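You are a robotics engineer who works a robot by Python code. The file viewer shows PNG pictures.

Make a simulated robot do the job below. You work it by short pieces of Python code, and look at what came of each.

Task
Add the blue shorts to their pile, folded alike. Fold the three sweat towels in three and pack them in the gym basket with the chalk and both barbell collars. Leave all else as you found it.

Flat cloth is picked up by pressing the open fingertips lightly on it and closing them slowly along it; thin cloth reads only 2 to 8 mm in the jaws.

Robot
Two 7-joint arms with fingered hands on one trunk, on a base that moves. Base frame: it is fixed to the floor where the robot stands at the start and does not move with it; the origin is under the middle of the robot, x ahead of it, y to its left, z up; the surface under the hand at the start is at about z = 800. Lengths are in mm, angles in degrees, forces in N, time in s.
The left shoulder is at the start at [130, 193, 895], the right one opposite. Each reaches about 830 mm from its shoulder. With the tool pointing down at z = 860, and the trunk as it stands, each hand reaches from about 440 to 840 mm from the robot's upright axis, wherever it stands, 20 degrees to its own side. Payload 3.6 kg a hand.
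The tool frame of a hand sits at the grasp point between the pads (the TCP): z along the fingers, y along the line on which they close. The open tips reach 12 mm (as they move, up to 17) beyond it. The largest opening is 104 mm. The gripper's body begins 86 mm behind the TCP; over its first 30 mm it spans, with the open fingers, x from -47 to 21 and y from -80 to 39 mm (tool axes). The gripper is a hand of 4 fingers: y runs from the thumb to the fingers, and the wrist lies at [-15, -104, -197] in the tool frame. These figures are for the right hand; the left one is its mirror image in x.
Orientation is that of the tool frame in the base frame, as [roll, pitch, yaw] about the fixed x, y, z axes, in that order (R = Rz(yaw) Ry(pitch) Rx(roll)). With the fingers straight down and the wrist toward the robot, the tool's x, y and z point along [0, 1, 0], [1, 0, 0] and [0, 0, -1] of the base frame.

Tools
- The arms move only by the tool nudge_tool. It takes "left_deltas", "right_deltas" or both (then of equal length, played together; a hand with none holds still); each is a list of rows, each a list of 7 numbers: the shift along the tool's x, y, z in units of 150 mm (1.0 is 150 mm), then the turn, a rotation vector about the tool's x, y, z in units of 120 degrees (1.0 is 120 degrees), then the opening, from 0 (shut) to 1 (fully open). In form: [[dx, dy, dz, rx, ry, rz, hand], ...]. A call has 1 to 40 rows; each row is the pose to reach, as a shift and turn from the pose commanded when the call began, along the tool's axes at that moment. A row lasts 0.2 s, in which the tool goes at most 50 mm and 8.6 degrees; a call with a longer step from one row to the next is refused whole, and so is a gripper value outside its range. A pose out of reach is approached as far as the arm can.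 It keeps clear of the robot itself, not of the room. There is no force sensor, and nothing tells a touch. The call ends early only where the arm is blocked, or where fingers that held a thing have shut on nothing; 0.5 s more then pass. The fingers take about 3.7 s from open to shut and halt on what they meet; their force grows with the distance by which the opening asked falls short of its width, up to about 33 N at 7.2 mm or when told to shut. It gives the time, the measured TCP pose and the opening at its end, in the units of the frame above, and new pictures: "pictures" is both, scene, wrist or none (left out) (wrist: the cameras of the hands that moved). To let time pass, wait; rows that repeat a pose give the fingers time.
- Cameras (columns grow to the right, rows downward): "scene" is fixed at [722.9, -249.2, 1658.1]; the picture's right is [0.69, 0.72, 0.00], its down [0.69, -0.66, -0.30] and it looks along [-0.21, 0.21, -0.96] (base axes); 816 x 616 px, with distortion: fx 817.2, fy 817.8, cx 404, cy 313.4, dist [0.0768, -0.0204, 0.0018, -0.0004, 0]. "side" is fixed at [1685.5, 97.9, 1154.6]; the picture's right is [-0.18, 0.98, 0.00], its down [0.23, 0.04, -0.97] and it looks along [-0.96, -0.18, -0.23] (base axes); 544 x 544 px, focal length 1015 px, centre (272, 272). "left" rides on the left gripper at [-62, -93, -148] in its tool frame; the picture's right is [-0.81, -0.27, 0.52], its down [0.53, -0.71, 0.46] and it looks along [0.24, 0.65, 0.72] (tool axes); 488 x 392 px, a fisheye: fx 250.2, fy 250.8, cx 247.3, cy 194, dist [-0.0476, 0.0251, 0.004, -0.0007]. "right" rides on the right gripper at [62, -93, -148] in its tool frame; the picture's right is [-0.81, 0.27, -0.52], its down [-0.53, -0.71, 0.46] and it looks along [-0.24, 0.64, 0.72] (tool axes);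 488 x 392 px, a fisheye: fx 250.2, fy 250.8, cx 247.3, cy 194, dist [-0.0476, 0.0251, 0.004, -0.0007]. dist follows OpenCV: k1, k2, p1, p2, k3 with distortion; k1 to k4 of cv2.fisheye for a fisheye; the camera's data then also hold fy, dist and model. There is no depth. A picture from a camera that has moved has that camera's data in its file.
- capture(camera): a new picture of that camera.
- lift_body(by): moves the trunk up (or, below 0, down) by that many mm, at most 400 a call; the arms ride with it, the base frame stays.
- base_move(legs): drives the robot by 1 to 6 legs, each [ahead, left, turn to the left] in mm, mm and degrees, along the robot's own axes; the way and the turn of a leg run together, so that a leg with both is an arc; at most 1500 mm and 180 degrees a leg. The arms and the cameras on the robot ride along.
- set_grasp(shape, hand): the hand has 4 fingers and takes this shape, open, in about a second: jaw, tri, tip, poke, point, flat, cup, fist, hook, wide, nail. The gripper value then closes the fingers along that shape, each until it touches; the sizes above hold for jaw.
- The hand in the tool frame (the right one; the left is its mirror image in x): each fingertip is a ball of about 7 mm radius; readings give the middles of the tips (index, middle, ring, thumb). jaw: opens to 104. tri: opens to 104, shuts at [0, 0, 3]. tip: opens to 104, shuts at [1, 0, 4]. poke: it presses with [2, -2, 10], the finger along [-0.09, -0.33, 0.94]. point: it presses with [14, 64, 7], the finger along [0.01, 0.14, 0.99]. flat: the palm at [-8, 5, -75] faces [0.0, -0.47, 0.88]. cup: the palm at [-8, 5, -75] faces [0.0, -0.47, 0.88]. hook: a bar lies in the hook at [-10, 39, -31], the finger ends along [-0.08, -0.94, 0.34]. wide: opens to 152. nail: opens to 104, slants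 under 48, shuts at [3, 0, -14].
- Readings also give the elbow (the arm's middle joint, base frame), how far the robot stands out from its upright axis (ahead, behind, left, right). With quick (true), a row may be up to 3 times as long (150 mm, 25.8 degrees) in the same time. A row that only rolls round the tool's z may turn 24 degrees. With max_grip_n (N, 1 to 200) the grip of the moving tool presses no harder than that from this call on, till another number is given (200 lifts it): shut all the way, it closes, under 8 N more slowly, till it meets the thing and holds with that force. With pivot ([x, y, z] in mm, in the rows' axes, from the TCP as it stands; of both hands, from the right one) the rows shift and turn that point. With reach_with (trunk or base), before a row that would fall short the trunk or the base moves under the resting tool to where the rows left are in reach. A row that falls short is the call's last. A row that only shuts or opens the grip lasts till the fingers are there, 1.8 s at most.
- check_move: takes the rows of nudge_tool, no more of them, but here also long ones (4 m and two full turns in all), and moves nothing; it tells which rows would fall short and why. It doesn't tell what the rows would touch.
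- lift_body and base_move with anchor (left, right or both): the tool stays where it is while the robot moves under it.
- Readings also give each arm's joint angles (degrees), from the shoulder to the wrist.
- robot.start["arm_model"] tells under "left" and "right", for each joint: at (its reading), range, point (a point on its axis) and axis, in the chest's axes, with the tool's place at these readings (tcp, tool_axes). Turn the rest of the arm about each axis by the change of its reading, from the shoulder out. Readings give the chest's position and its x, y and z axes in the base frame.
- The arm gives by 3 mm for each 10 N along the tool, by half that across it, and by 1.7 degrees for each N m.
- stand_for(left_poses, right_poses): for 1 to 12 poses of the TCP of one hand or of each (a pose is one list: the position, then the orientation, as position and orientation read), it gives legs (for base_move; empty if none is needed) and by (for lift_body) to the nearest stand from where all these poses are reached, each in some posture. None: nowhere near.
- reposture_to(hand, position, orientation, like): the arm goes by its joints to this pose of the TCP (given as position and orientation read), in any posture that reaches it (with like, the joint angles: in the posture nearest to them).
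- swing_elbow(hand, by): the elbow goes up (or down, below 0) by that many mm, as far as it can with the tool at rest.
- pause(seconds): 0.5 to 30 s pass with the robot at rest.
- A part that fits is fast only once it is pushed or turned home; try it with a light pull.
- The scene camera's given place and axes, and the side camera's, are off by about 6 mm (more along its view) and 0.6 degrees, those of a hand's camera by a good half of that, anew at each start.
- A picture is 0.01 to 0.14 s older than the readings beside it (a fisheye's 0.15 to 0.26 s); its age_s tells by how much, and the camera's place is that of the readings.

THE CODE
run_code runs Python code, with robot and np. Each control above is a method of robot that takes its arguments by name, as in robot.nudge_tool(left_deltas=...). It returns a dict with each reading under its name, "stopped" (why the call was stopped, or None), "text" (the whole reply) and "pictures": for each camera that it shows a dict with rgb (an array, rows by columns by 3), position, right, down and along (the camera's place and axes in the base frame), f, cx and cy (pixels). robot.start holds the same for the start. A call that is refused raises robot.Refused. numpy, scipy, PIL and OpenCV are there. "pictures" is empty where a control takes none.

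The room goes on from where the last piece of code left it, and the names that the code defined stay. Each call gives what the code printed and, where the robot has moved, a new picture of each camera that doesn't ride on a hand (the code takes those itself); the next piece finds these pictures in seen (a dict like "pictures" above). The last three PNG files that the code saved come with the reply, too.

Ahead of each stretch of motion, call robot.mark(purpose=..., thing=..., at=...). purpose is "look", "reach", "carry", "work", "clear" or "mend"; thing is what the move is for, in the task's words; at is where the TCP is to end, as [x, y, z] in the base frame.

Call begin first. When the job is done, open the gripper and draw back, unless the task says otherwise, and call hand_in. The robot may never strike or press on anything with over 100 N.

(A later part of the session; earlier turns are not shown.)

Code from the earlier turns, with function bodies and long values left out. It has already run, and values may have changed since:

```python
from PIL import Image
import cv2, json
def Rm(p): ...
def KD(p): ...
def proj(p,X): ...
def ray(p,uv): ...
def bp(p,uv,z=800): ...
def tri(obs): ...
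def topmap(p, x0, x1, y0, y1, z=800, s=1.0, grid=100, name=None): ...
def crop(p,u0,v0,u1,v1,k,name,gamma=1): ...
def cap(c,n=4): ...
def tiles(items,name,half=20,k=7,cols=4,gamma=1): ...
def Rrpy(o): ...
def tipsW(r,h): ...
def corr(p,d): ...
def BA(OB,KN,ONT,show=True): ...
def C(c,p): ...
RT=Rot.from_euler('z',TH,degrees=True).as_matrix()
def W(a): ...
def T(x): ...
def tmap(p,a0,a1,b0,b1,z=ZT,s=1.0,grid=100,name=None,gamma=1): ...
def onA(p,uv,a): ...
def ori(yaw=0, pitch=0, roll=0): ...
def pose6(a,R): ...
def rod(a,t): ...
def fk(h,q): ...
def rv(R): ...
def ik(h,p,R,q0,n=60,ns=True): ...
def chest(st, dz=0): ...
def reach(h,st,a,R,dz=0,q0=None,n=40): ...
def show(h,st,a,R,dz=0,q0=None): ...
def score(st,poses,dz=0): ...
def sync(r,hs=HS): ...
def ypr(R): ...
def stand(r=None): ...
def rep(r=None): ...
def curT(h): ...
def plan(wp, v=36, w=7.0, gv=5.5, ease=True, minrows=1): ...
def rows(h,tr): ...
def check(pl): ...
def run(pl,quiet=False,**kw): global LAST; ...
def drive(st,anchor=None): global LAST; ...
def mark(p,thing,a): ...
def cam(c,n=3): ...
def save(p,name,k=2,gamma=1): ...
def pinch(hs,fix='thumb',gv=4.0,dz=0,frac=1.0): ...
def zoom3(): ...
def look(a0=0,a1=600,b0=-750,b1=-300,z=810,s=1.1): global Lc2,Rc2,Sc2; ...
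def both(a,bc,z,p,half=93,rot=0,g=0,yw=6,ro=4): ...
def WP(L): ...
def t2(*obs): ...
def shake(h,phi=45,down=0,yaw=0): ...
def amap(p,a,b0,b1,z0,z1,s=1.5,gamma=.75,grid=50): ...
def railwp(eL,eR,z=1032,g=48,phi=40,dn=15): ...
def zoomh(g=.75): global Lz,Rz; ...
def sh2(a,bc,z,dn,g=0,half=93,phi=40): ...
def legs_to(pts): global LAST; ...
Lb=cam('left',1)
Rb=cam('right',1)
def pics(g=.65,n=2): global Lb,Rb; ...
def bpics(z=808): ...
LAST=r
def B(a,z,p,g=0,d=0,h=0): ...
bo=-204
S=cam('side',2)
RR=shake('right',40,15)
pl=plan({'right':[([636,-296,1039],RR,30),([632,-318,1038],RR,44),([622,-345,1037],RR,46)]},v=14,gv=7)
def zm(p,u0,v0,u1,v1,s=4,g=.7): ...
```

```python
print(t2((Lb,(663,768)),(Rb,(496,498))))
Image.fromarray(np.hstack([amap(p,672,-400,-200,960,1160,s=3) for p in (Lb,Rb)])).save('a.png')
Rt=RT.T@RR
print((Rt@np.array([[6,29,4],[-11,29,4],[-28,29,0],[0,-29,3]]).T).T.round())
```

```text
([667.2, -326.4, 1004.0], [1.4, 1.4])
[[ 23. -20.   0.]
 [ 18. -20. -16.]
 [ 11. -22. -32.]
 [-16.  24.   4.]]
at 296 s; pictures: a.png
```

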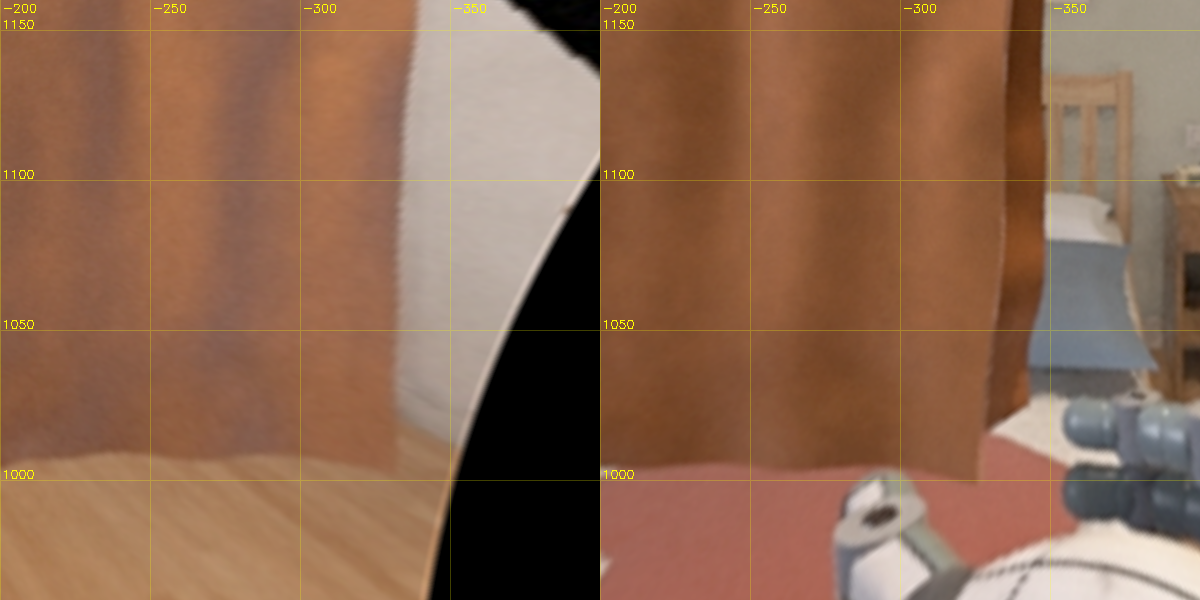

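```python
mark('mend','orange sweat towel',[650,-294,1032])
pl=plan({'right':[([650,-336,1032],RR,44),([661,-321,1031],RR,44),([660,-307,1031],RR,44),([650,-294,1032],RR,42)]},v=[16,10,10,10])
run(pl); pics(.6)
Image.fromarray(zm(Rb,400,260,760,620,s=2.5,g=.6)).save('b.png')
```

```text
t 298.1 stopped None stand (-206.8, -245.7, 0.5) chest z 1068.0
  left [ 635.  -116.5 1040. ] ypr [ 90.6 -40.6 -75. ] cmd [ 635. -117. 1040.] gap 1.4 q [102, 16, -33, 66, 16, -49, 116] elbow [174.  20. 959.]
  right [ 650.1 -293.6 1032.1] ypr [-89.4 -39.5  75.1] cmd [ 650. -294. 1032.] gap 41.9 q [108, 8, -44, 56, 9, -46, 128] elbow [ 190. -464.  983.]
at 298 s; pictures: scene, side, left.png, right.png, b.png
```

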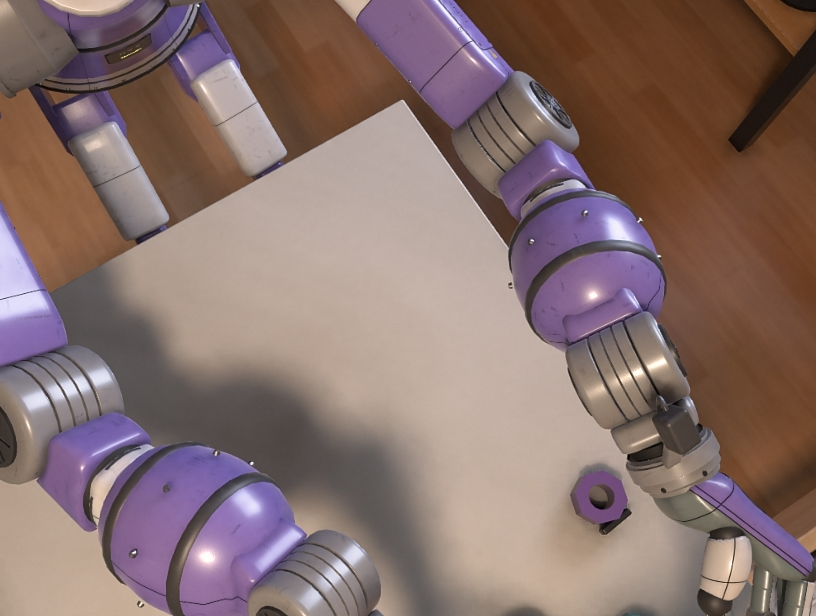

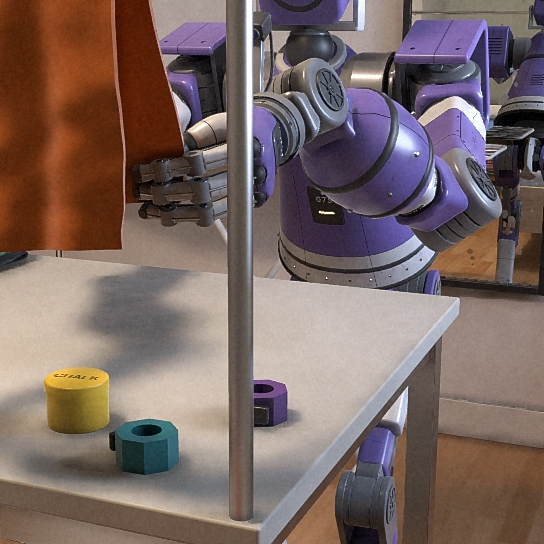

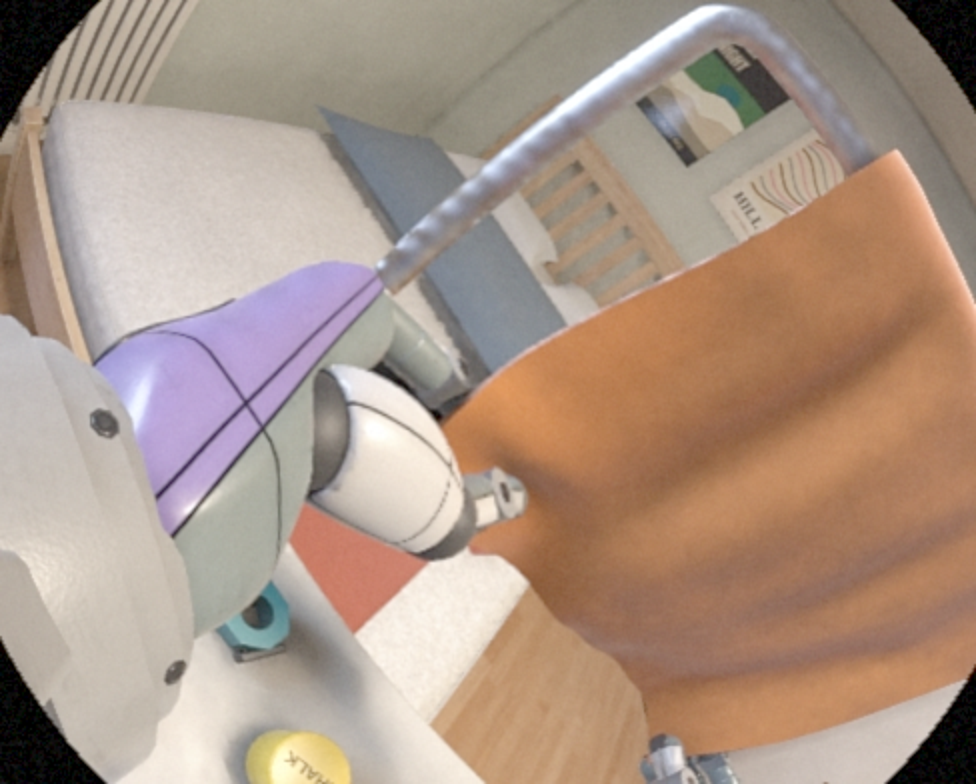

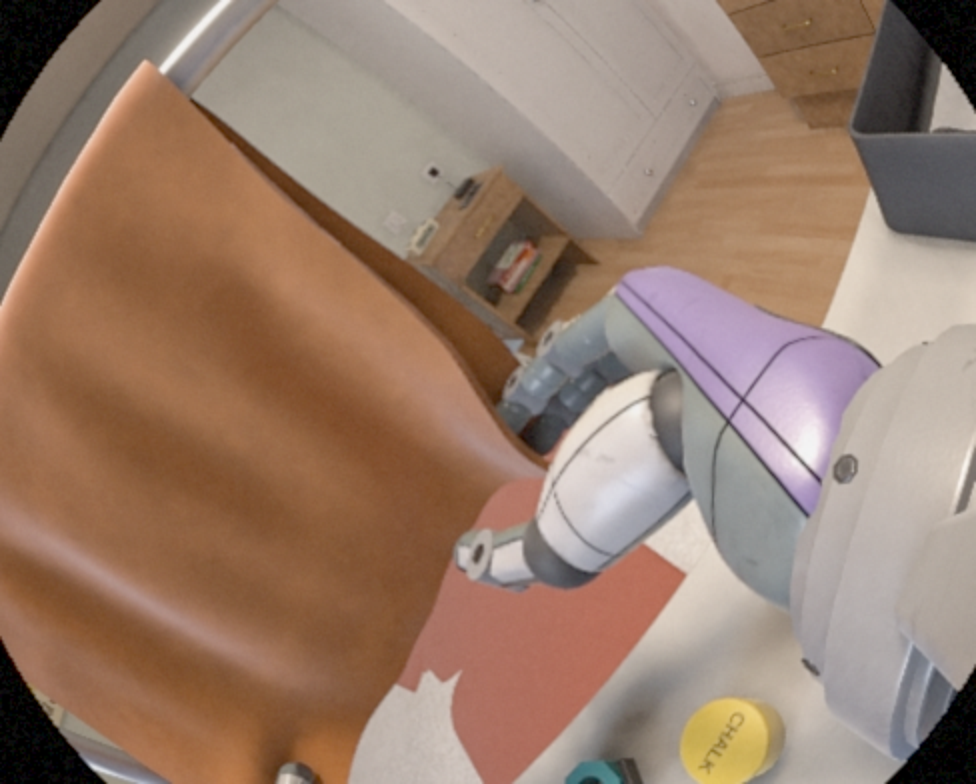

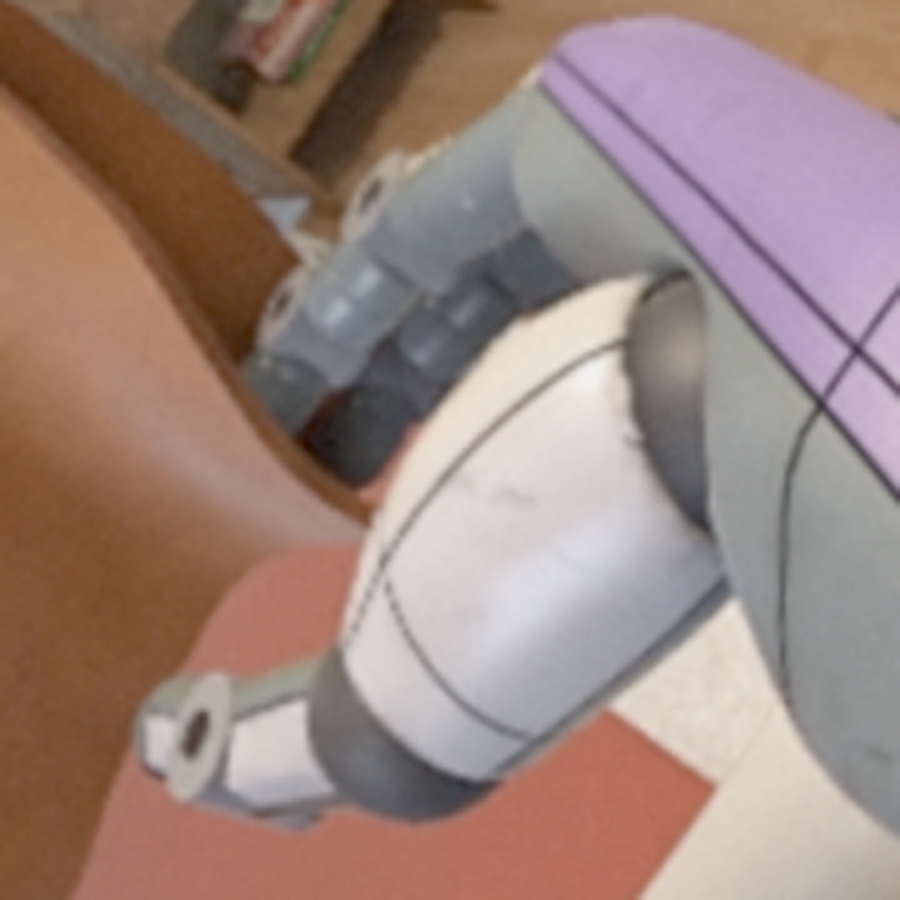

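```python
pl=plan({'right':[([654,-291,1031],RR,0)]},gv=5.5,ease=False); pl['right']+=[pl['right'][-1]]*2
run(pl)
mark('carry','orange sweat towel',[530,bo-90,1305])
pl=plan(WP([sh2(595,bo,1058,15,half=88),sh2(540,bo,1125,15,half=90),sh2(512,bo,1220,15,half=90),sh2(530,bo,1305,15,half=90)]),v=30)
run(pl); pics()
```

```text
t 301.6 stopped None stand (-206.8, -245.7, 0.5) chest z 1068.0
  left [ 635.  -116.5 1040. ] ypr [ 90.6 -40.6 -75. ] cmd [ 635. -117. 1040.] gap 1.4 q [102, 16, -33, 66, 16, -49, 116] elbow [174.  20. 959.]
  right [ 653.6 -290.8 1031.5] ypr [-89.3 -39.5  75.1] cmd [ 654. -291. 1031.] gap 4.8 q [108, 8, -44, 54, 9, -45, 128] elbow [ 191. -459.  986.]
t 304.9 stopped None stand (-206.8, -245.7, 0.5) chest z 1065.5
  left [ 529.7 -113.5 1304.9] ypr [ 90.6 -40.7 -74.9] cmd [ 530. -114. 1305.] gap 1.3 q [130, 16, -28, 72, 26, -82, 110] elbow [ 186.   20. 1103.]
  right [ 529.6 -293.2 1305.4] ypr [-89.1 -39.2  75. ] cmd [ 530. -294. 1305.] gap 3.0 q [133, 9, -37, 69, 24, -82, 119] elbow [ 191. -473. 1121.]
at 305 s; pictures: scene, side, left.png, right.png
```

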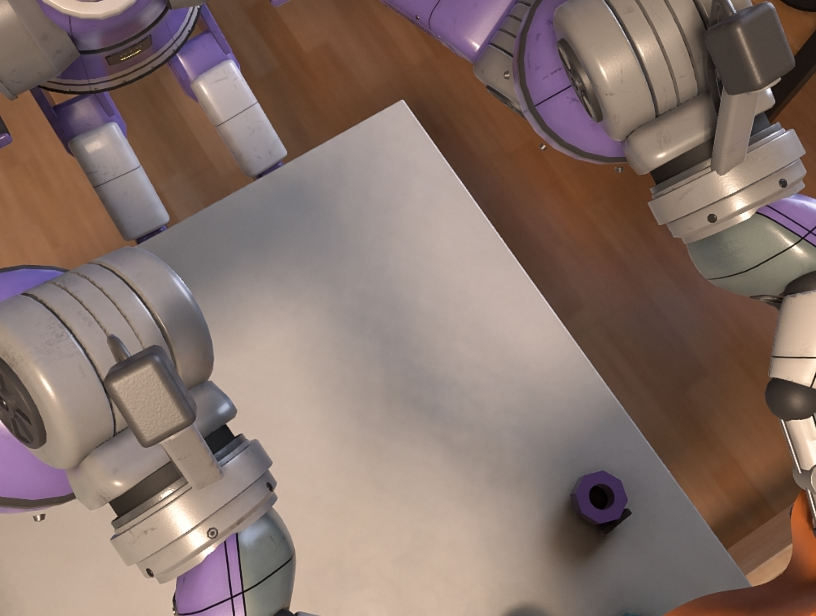

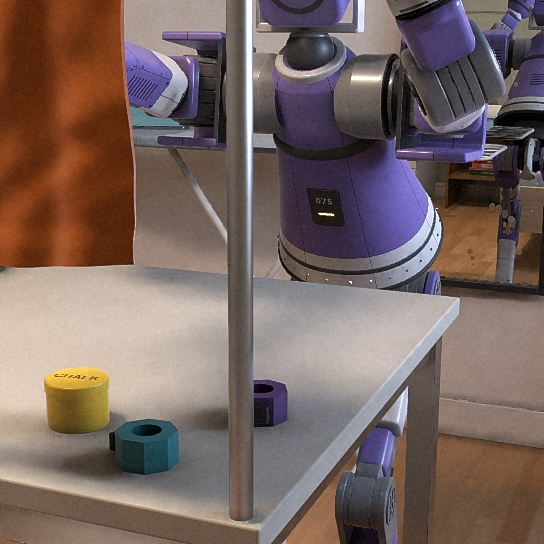

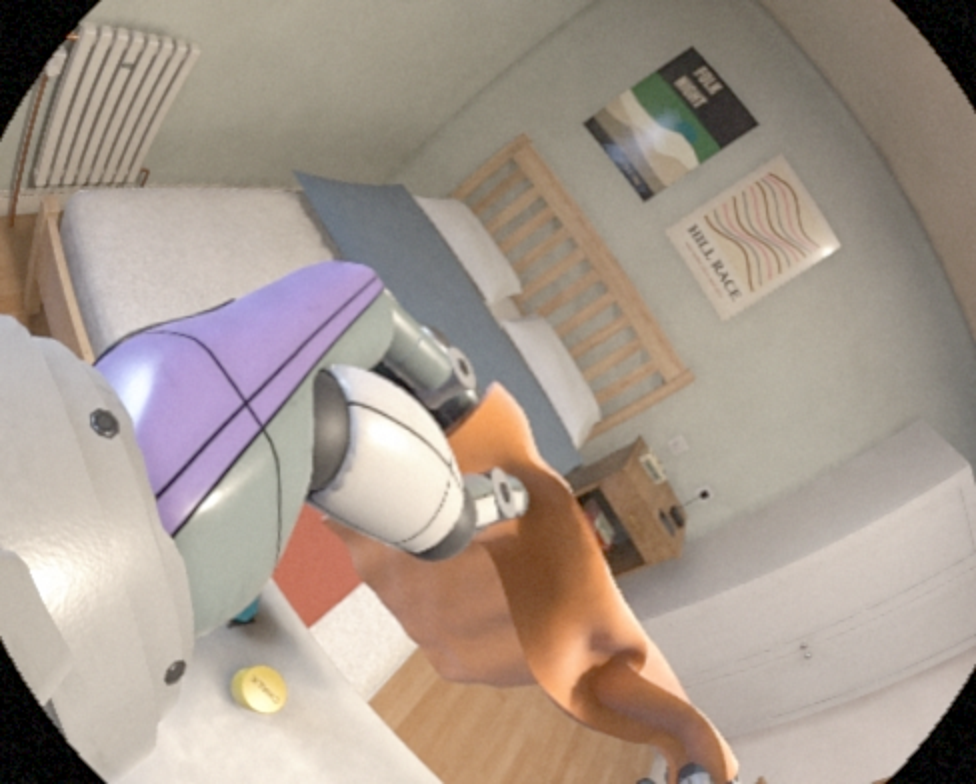

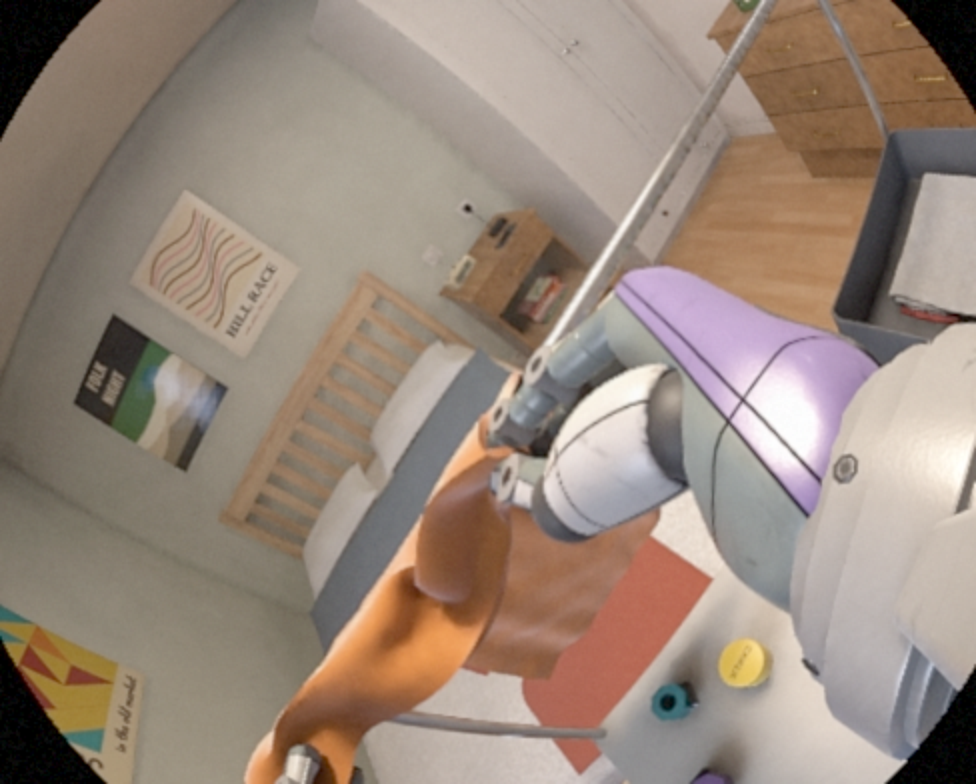

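```python
pics(.6,4)
Image.fromarray(zm(Rb,380,330,660,640,s=3,g=.7)).save('b.png'); Image.fromarray(zm(Lb,520,580,820,784,s=3,g=.7)).save('a.png')
print(LAST['right_fingertips'])
```

```text
[[7.0, 9.0, 3.9], [-11.1, 8.0, 3.1], [-27.8, 4.8, 0.2], [-0.7, 1.4, -0.8]]
at 305 s; pictures: right.png, b.png, a.png
```

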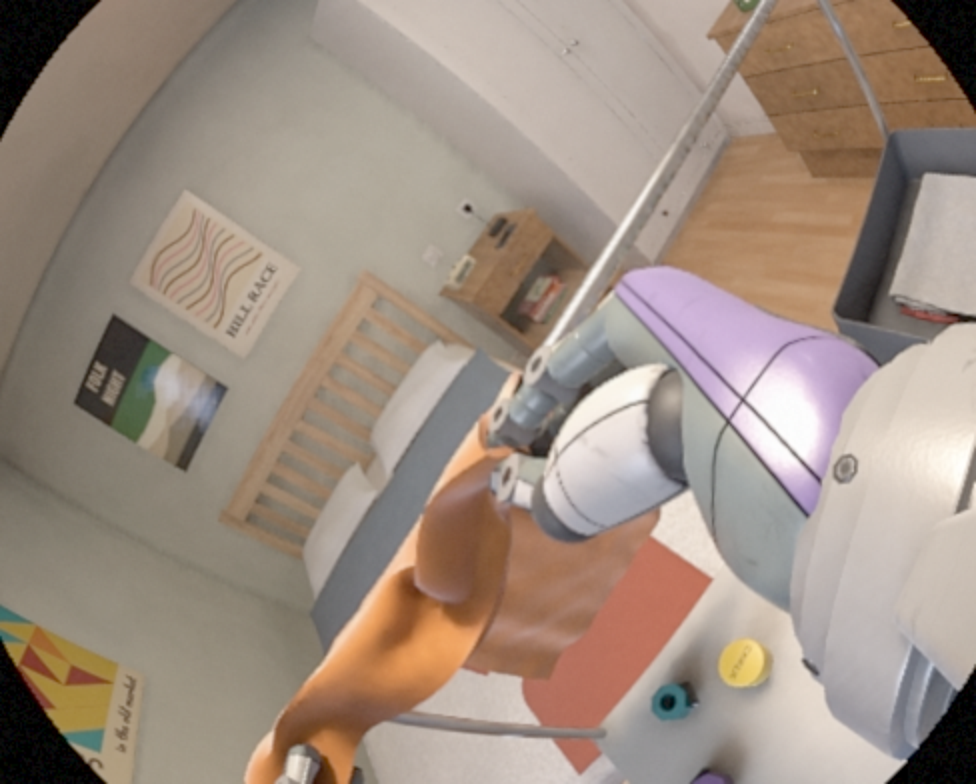

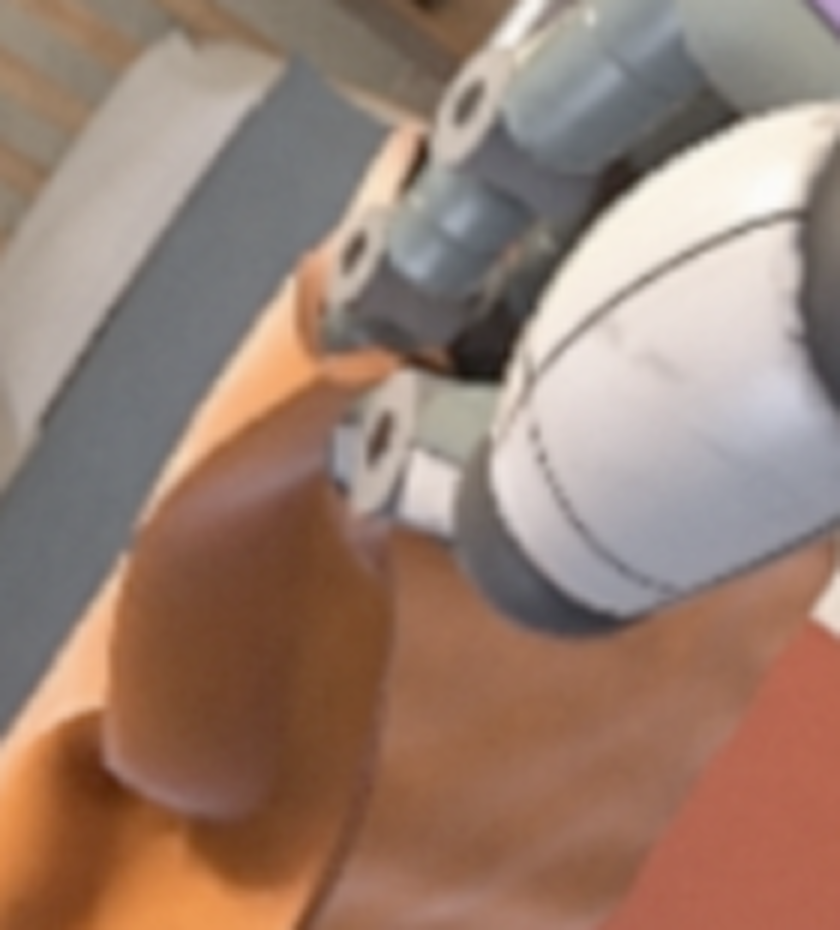

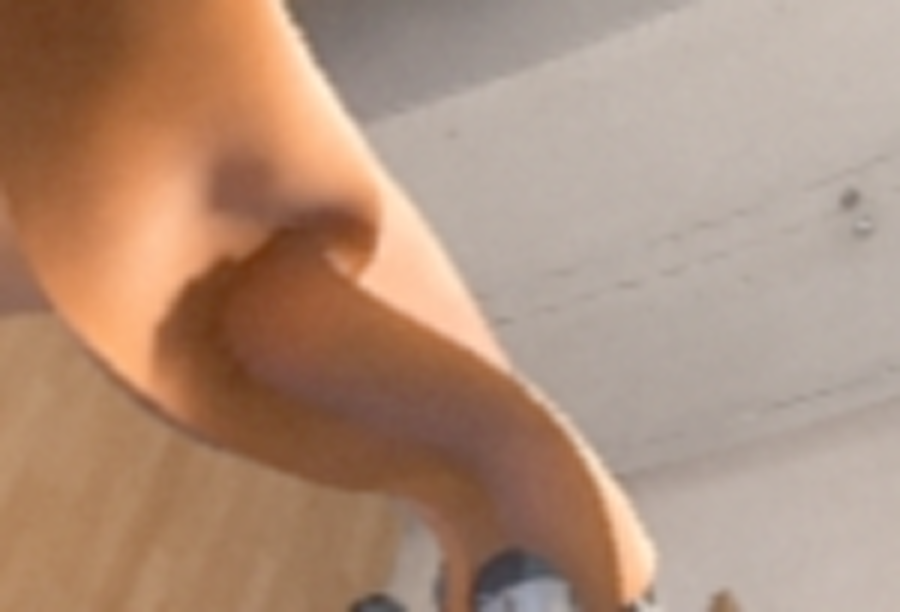

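```python
mark('carry','orange sweat towel',[330,-322,1385])
run(plan(WP([sh2(500,bo-5,1385,15,half=99)]),v=26))
drive((-377,-262,0)); pics()
```

```text
t 306.9 stopped None stand (-206.8, -245.7, 0.5) chest z 1065.5
  left [ 499.6 -108.8 1384.3] ypr [ 90.9 -40.9 -74.9] cmd [ 500. -110. 1385.] gap 1.3 q [142, 13, -26, 61, 27, -86, 106] elbow [ 171.    5. 1168.]
  right [ 500.  -307.4 1384.6] ypr [-89.1 -39.2  75. ] cmd [ 500. -308. 1385.] gap 3.0 q [145, 7, -33, 58, 26, -85, 113] elbow [ 172. -460. 1182.]
t 309.0 stopped None stand (-371.4, -264.3, 0.0) chest z 1065.6
  left [ 331.1 -130.7 1385.5] ypr [ 90.4 -40.9 -75.1] cmd [ 331.1 -130.7 1385.5] gap 1.3 q [142, 13, -26, 61, 27, -86, 106] elbow [   5.  -15. 1169.]
  right [ 329.4 -328.7 1385.2] ypr [-89.8 -39.5  75.1] cmd [ 329.4 -328.7 1385.2] gap 3.0 q [145, 7, -33, 59, 26, -85, 114] elbow [ 1.000e+00 -4.790e+02  1.182e+03]
at 311 s; pictures: scene, side, left.png, right.png
```

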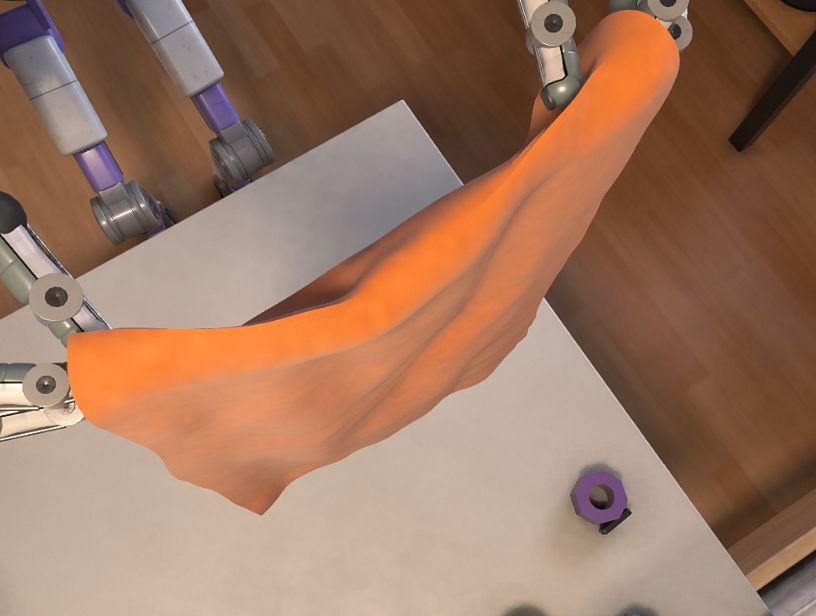

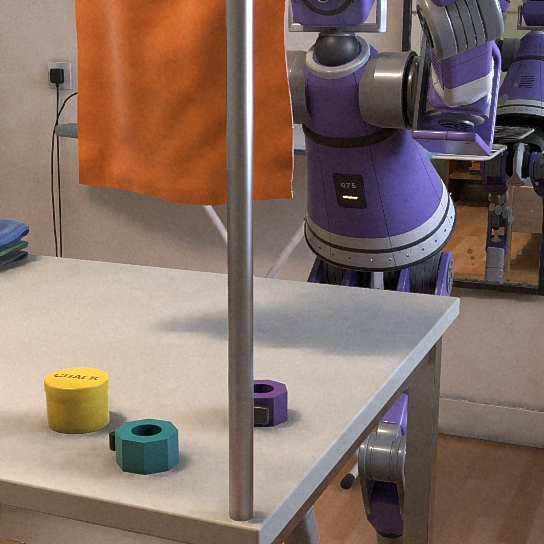

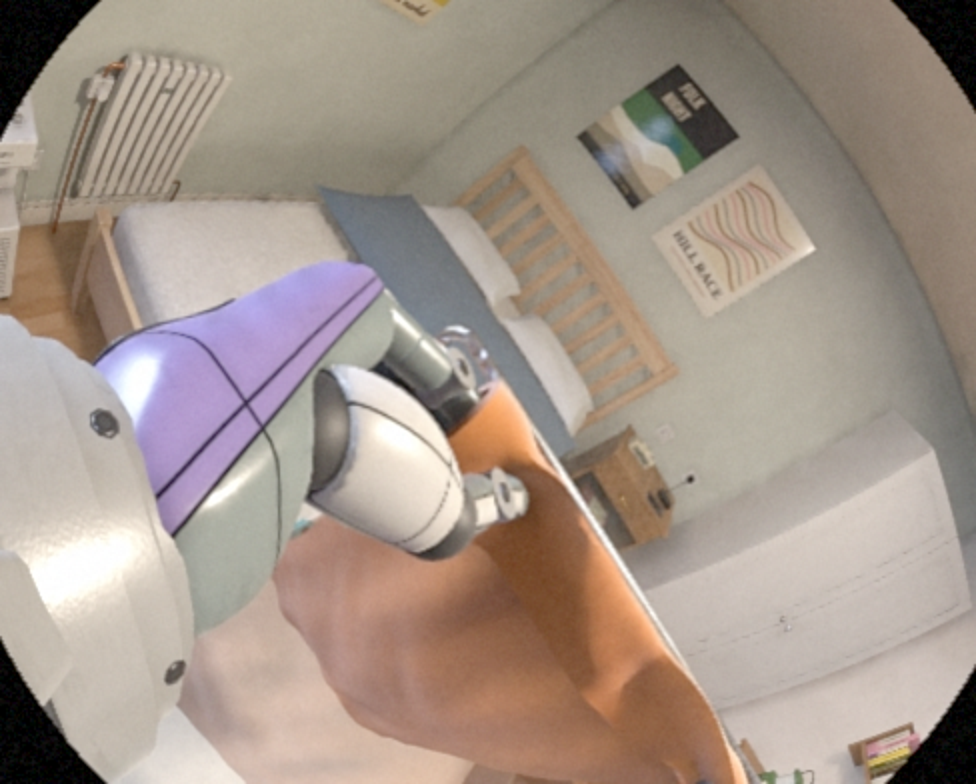

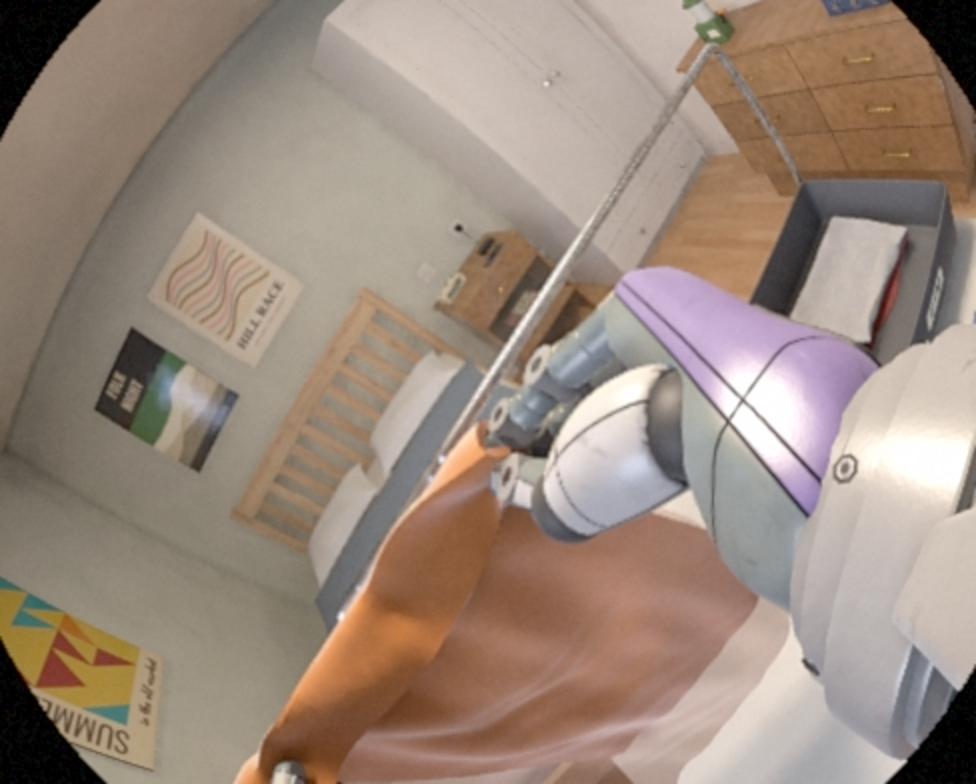

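```python
bo=-280; ho=101
mark('carry','orange sweat towel',[128,bo-ho,895])
pl=plan(WP([sh2(415,bo+16,1325,15,half=ho),sh2(452,bo,1248,16,half=ho),sh2(420,bo,1195,22,half=ho),sh2(275,bo,1045,40,half=ho),sh2(128,bo,895,58,half=ho)]),v=[26,22,24,32,32])
c=check(pl); print(c['text'][:30])
if 'every row' in c['text']:
    run(pl); pics()
```

```text
rows 26 every row is in reach
left fingertips at the last pose, as now bent (base frame): [[449.0, -94.0, 890.0], [433.0, -91.0, 884.0], [415.0, -89.0, 879.0], [437.0, -99.0, 898.0]]
right fingertips at the last pose, as now bent (base frame): [[405.0, -300.0, 891.0], [390.0, -297.0, 882.0], [373.0, -292.0, 878.0], [395.0, -296.0, 894.0]]
every row is in reach
left fin
t 318.2 stopped None stand (-371.9, -264.4, 0.0) chest z 1065.7
  left [ 127.7 -179.   895.2] ypr [ 89.9 -40.1 -32. ] cmd [ 128. -179.  895.] gap 1.3 q [87, 37, -43, 134, 47, -113, 154] elbow [-62. 100. 910.]
  right [ 128.4 -381.   894.2] ypr [-89.9 -40.   32.2] cmd [ 128. -381.  895.] gap 2.9 q [84, 42, -38, 135, 49, -110, 150] elbow [ -87. -653.  910.]
at 318 s; pictures: scene, side, left.png, right.png
```

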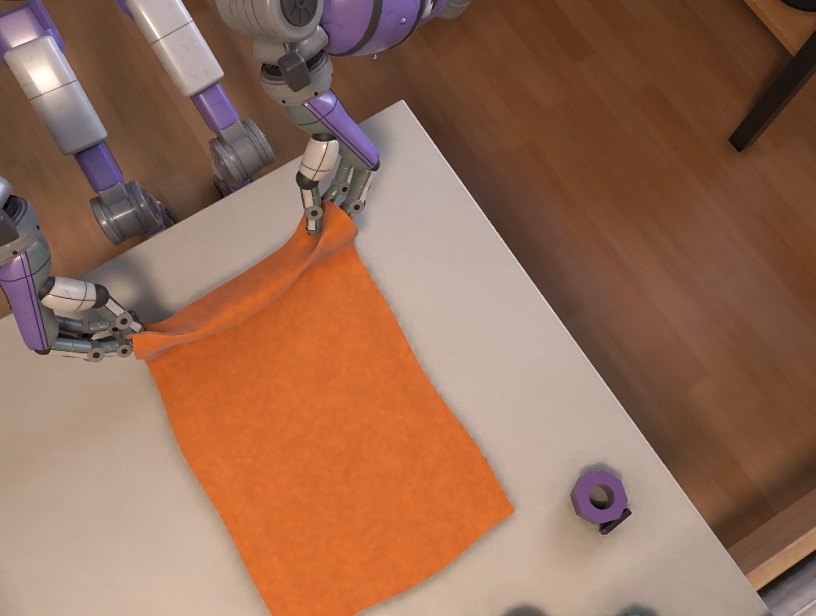

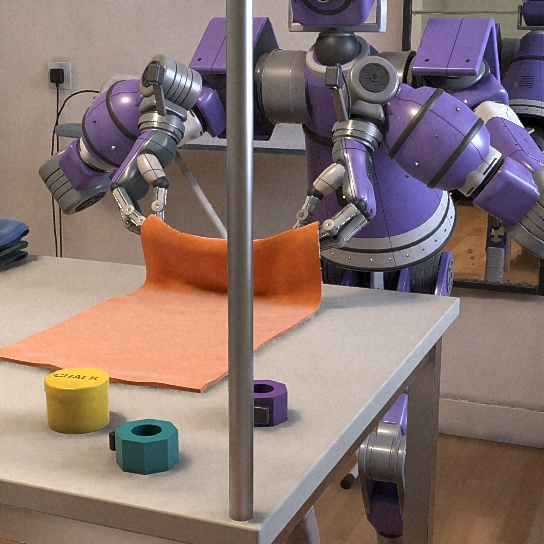

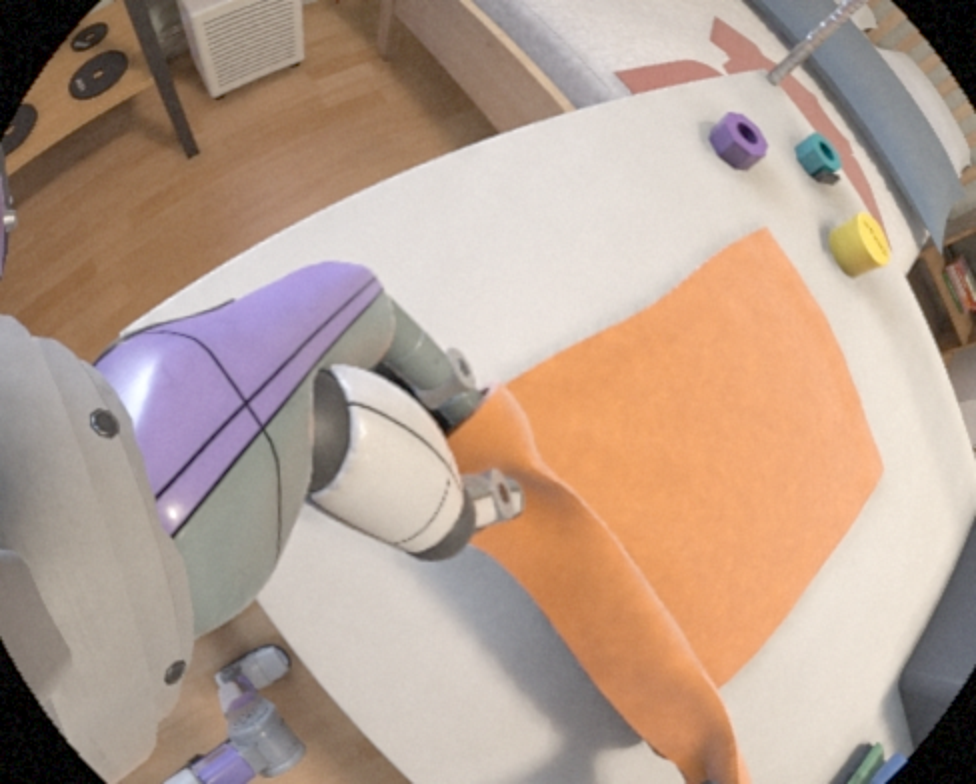

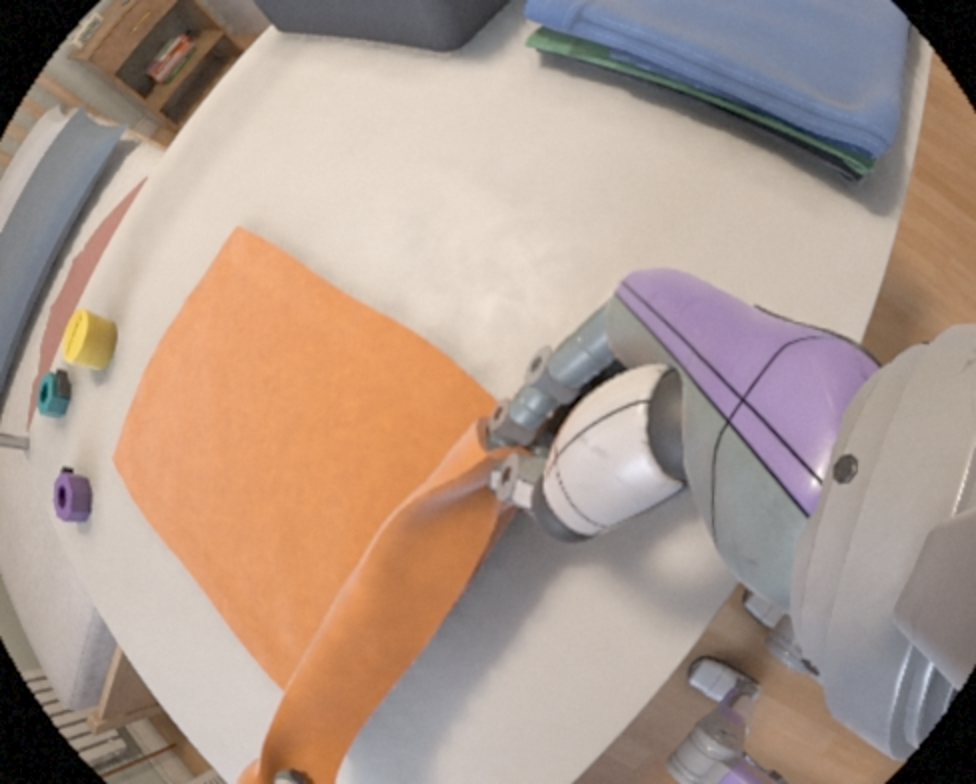

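```python
mark('carry','orange sweat towel',[28,bo-ho,857])
drive((-463,-266,0))
aL,aR=curT('left'),curT('right'); bo=(aL[1]+aR[1])/2; a0=(aL[0]+aR[0])/2
pl=plan(WP([sh2(a0-6,bo,857,60,half=ho+1)]),v=16); c=check(pl); print(c['text'][:30])
run(pl); pics()
Sc=cam('scene',2); Image.fromarray(tmap(Sc,-60,520,-480,-80,z=803,s=1.5,gamma=.8,grid=50)).save('a.png')
```

```text
t 319.9 stopped None stand (-461.3, -262.6, -0.3) chest z 1065.8
  left [  38.2 -179.8  895.4] ypr [ 89.9 -40.1 -32. ] cmd [  38.2 -179.8  895.4] gap 1.3 q [87, 37, -43, 134, 47, -113, 154] elbow [-151.   99.  910.]
  right [  39.  -382.1  894.9] ypr [-89.8 -40.   32.2] cmd [  39.  -382.1  894.9] gap 2.9 q [84, 42, -38, 135, 49, -110, 150] elbow [-177. -653.  910.]
rows 4 every row is in reach
left fingertips at the last pose, as now bent (base frame): [[356.0, -74.0, 851.0], [341.0, -72.0, 846.0], [322.0, -69.0, 841.0], [343.0, -80.0, 859.0]]
right fingertips at the last pose, as now bent (base frame): [[311.0, -283.0, 852.0], [296.0, -279.0, 845.0], [279.0, -274.0, 841.0], [302.0, -278.0, 856.0]]
every row is in reach
left fin
t 321.2 stopped None stand (-461.7, -262.5, -0.3) chest z 1065.7
  left [  32.8 -179.1  857.1] ypr [ 89.8 -40.  -30.2] cmd [  32.6 -178.9  857. ] gap 1.3 q [82, 38, -45, 134, 43, -109, 153] elbow [-170.  105.  892.]
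  right [  32.4 -383.1  857.1] ypr [-89.7 -39.9  30.4] cmd [  32.6 -382.9  857. ] gap 2.9 q [78, 43, -40, 135, 46, -106, 149] elbow [-195. -659.  894.]
at 321 s; pictures: scene, side, left.png, right.png, a.png
```

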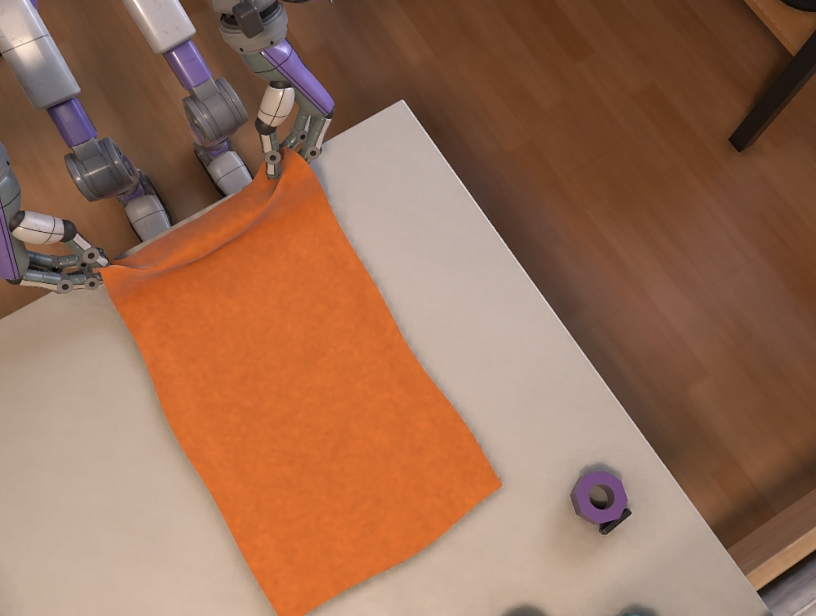

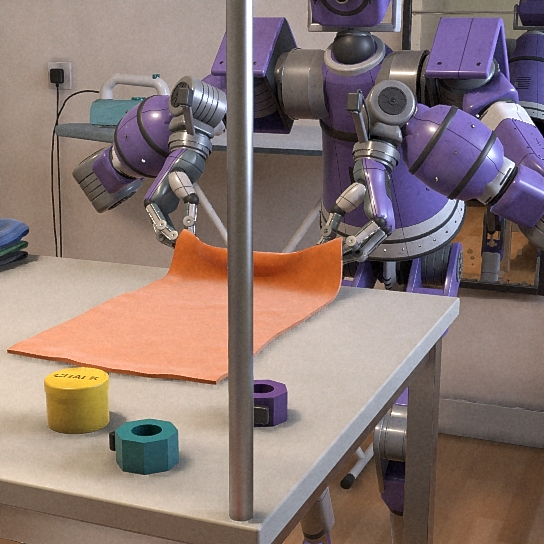

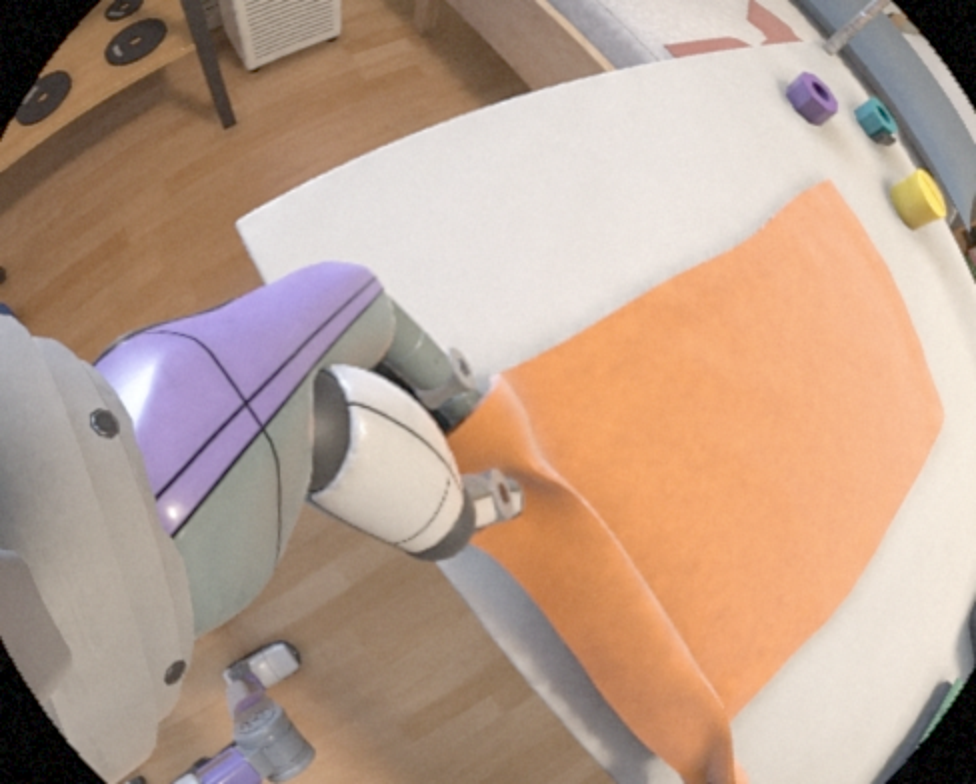

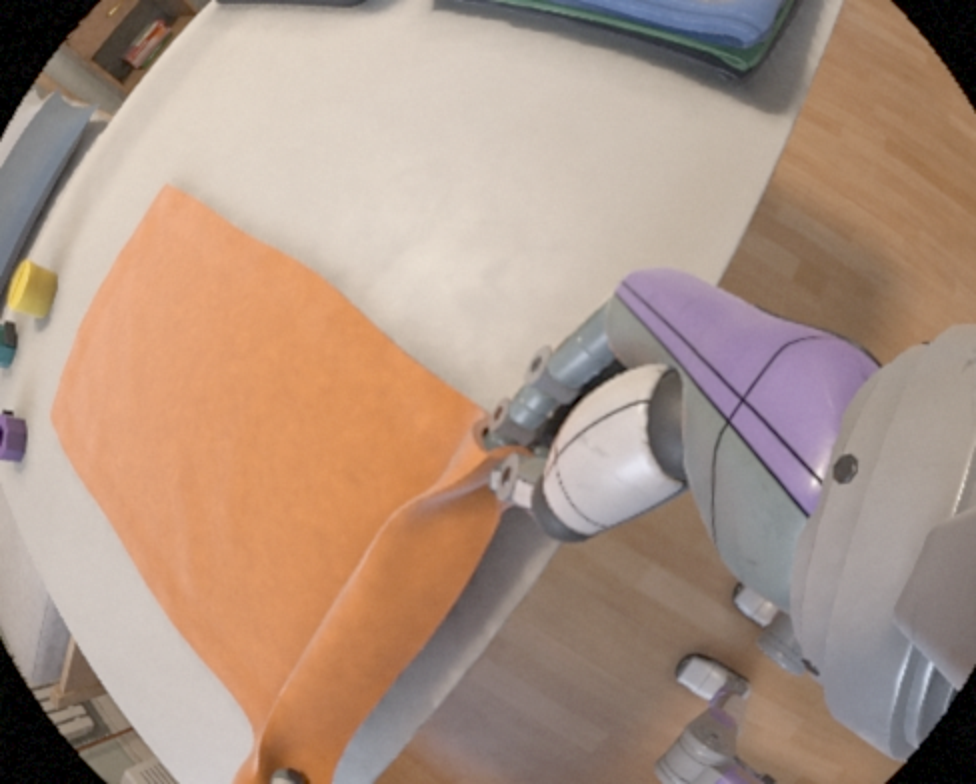

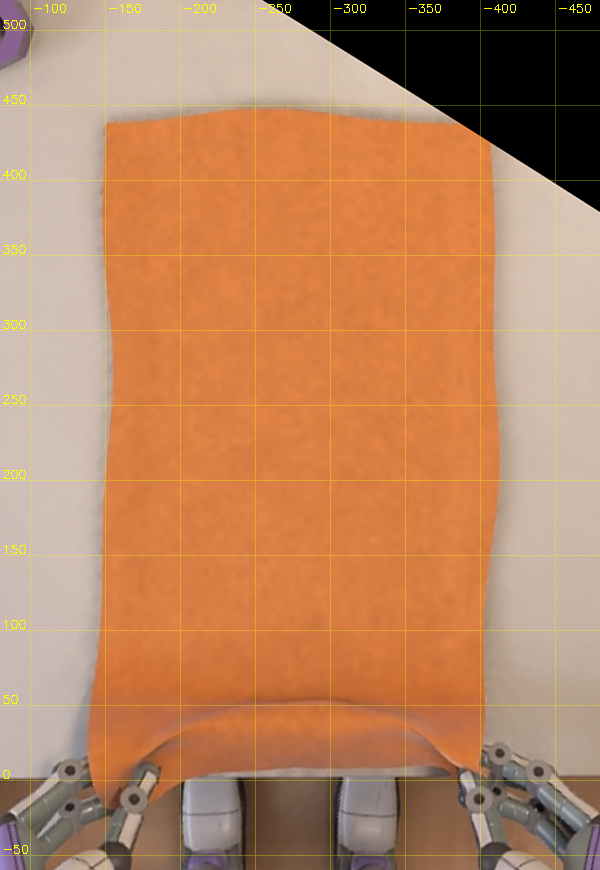

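```python
L=[sh2(14,bo,846,62,half=ho+2),sh2(10,bo,846,62,g=36,half=ho+6),sh2(2,bo,850,62,g=48,half=ho+42),sh2(30,bo,905,66,g=58,half=ho+52)]
bq=-279; hq=87
L+=[both(128,bq,880,1.2,half=hq+4,g=64,yw=4)]
pl=plan(WP(L),v=[12,12,16,26,30],gv=6.5); c=check(pl); print(c['text'][:400])
for x in L:
    show('left',(-461.7,-262.5,-.3),list(x[0][0]),x[0][1]); show('right',(-461.7,-262.5,-.3),list(x[1][0]),x[1][1])
print(robot.start['arm_model']['left'].keys() if hasattr(robot.start['arm_model']['left'],'keys') else '')
print([j['range'] for j in robot.start['arm_model']['left']['joints']] if 'joints' in robot.start['arm_model']['left'] else robot.start['arm_model']['left'])
```

```text
rows 27 every row is in reach
left fingertips at the last pose, as now bent (base frame): [[443.0, -114.0, 875.0], [445.0, -98.0, 875.0], [446.0, -79.0, 878.0], [431.0, -105.0, 879.0]]
right fingertips at the last pose, as now bent (base frame): [[409.0, -277.0, 876.0], [404.0, -294.0, 876.0], [398.0, -311.0, 878.0], [400.0, -283.0, 881.0]]
every row is in reach
left fingertips at the last pose, as now bent (base frame): [[443.0, -114.0, 875.0], [445.0, -98.0, 875.0], [446.0, -79.0, 878.0], [431.0, -105.0, 879.0]]
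right fingertips at the last pose, as now bent (base frame): [[409.0, -277.0, 876.0], [404.0, -294.0, 876.0], [398.0, -311.0, 878.0], [400.0, -283.0, 881.0]]
left (-461.7, -262.5, -0.3) [14, np.float64(-177.9262807717801), 846] err 0 q [  86   43  -52  137   48 -106  161] margin 7 j4 elbow [-167.  124.  913.]
right (-461.7, -262.5, -0.3) [14, np.float64(-383.9262807717801), 846] err 0 q [  83   50  -47  138   51 -102  156] margin 6 j4 elbow [-197. -681.  921.]
left (-461.7, -262.5, -0.3) [10, np.float64(-173.9262807717801), 846] err 0 q [  85   44  -51  138   48 -106  161] margin 6 j4 elbow [-171.  129.  913.]
right (-461.7, -262.5, -0.3) [10, np.float64(-387.9262807717801), 846] err 0 q [  82   51  -47  139   51 -101  156] margin 5 j4 elbow [-202. -685.  922.]
left (-461.7, -262.5, -0.3) [2, np.float64(-137.9262807717801), 850] err 0 q [  84   53  -48  141   53 -101  159] margin 3 j4 elbow [-201.  165.  933.]
right (-461.7, -262.5, -0.3) [2, np.float64(-423.9262807717801), 850] err 0 q [ 78  59 -41 141  55 -96 153] margin 3 j4 elbow [-236. -715.  939.]
left (-461.7, -262.5, -0.3) [30, np.float64(-127.92628077178011), 905] err 0 q [114  58 -68 132  72 -93 160] margin 12 j4 elbow [-180.  179. 1029.]
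right (-461.7, -262.5, -0.3) [30, np.float64(-433.9262807717801), 905] err 0 q [109  63 -62 131  73 -92 153] margin 13 j4 elbow [-211. -723. 1022.]
left (-461.7, -262.5, -0.3) [np.float64(128.0), np.float64(-188.0), np.float64(880.0)] err 0 q [120  39 -80 108  55 -78  67] margin 36 j4 elbow [-108.  104. 1036.]
right (-461.7, -262.5, -0.3) [np.float64(128.0), np.float64(-370.0), np.float64(880.0)] err 0 q [115  43 -74 109  55 -79  62] margin 35 j4 elbow [-126. -649. 1019.]
dict_keys(['at', 'range', 'point', 'axis', 'slides', 'tcp', 'tool_axes'])
{'at': [161.49, 46.68, -66.1, 118.56, 92.86, -108.17, 71.03], 'range': [[-66.0, 170.0], [-23.0, 147.0], [-147.0, 147.0], [2.0, 144.0], [-164.0, 164.0], [-115.0, 115.0], [-172.0, 172.0]], 'point': [[20.0, 124.6, 0.0], [20.0, 192.6, 0.0], [40.4, 260.7, 60.9], [82.9, 401.3, 225.1], [62.5, 328.4, 285.2], [12.3, 152.4, 354.9], [66.6, 152.4, 345.8]], 'axis': [[0.0, -1.0, 0.0], [-0.9483, 0.0, 0.3174], [-0.2178, -0.7276, -0.6506], [0.9605, -0.2779, -0.0107], [0.2561, 0.8987, -0.356], [-0.1565, -0.3249, -0.9327], [-0.9862, -0.0004, 0.1656]], 'slides': [False, False, False, False, False, False, False], 'tcp': [223.8, 137.5, 283.6], 'tool_axes': [[-0.0004, 1.0, 0.0003], [0.7258, 0.0001, 0.688], [0.688, 0.0005, -0.7258]]}
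at 321 s; pictures: scene, side
```

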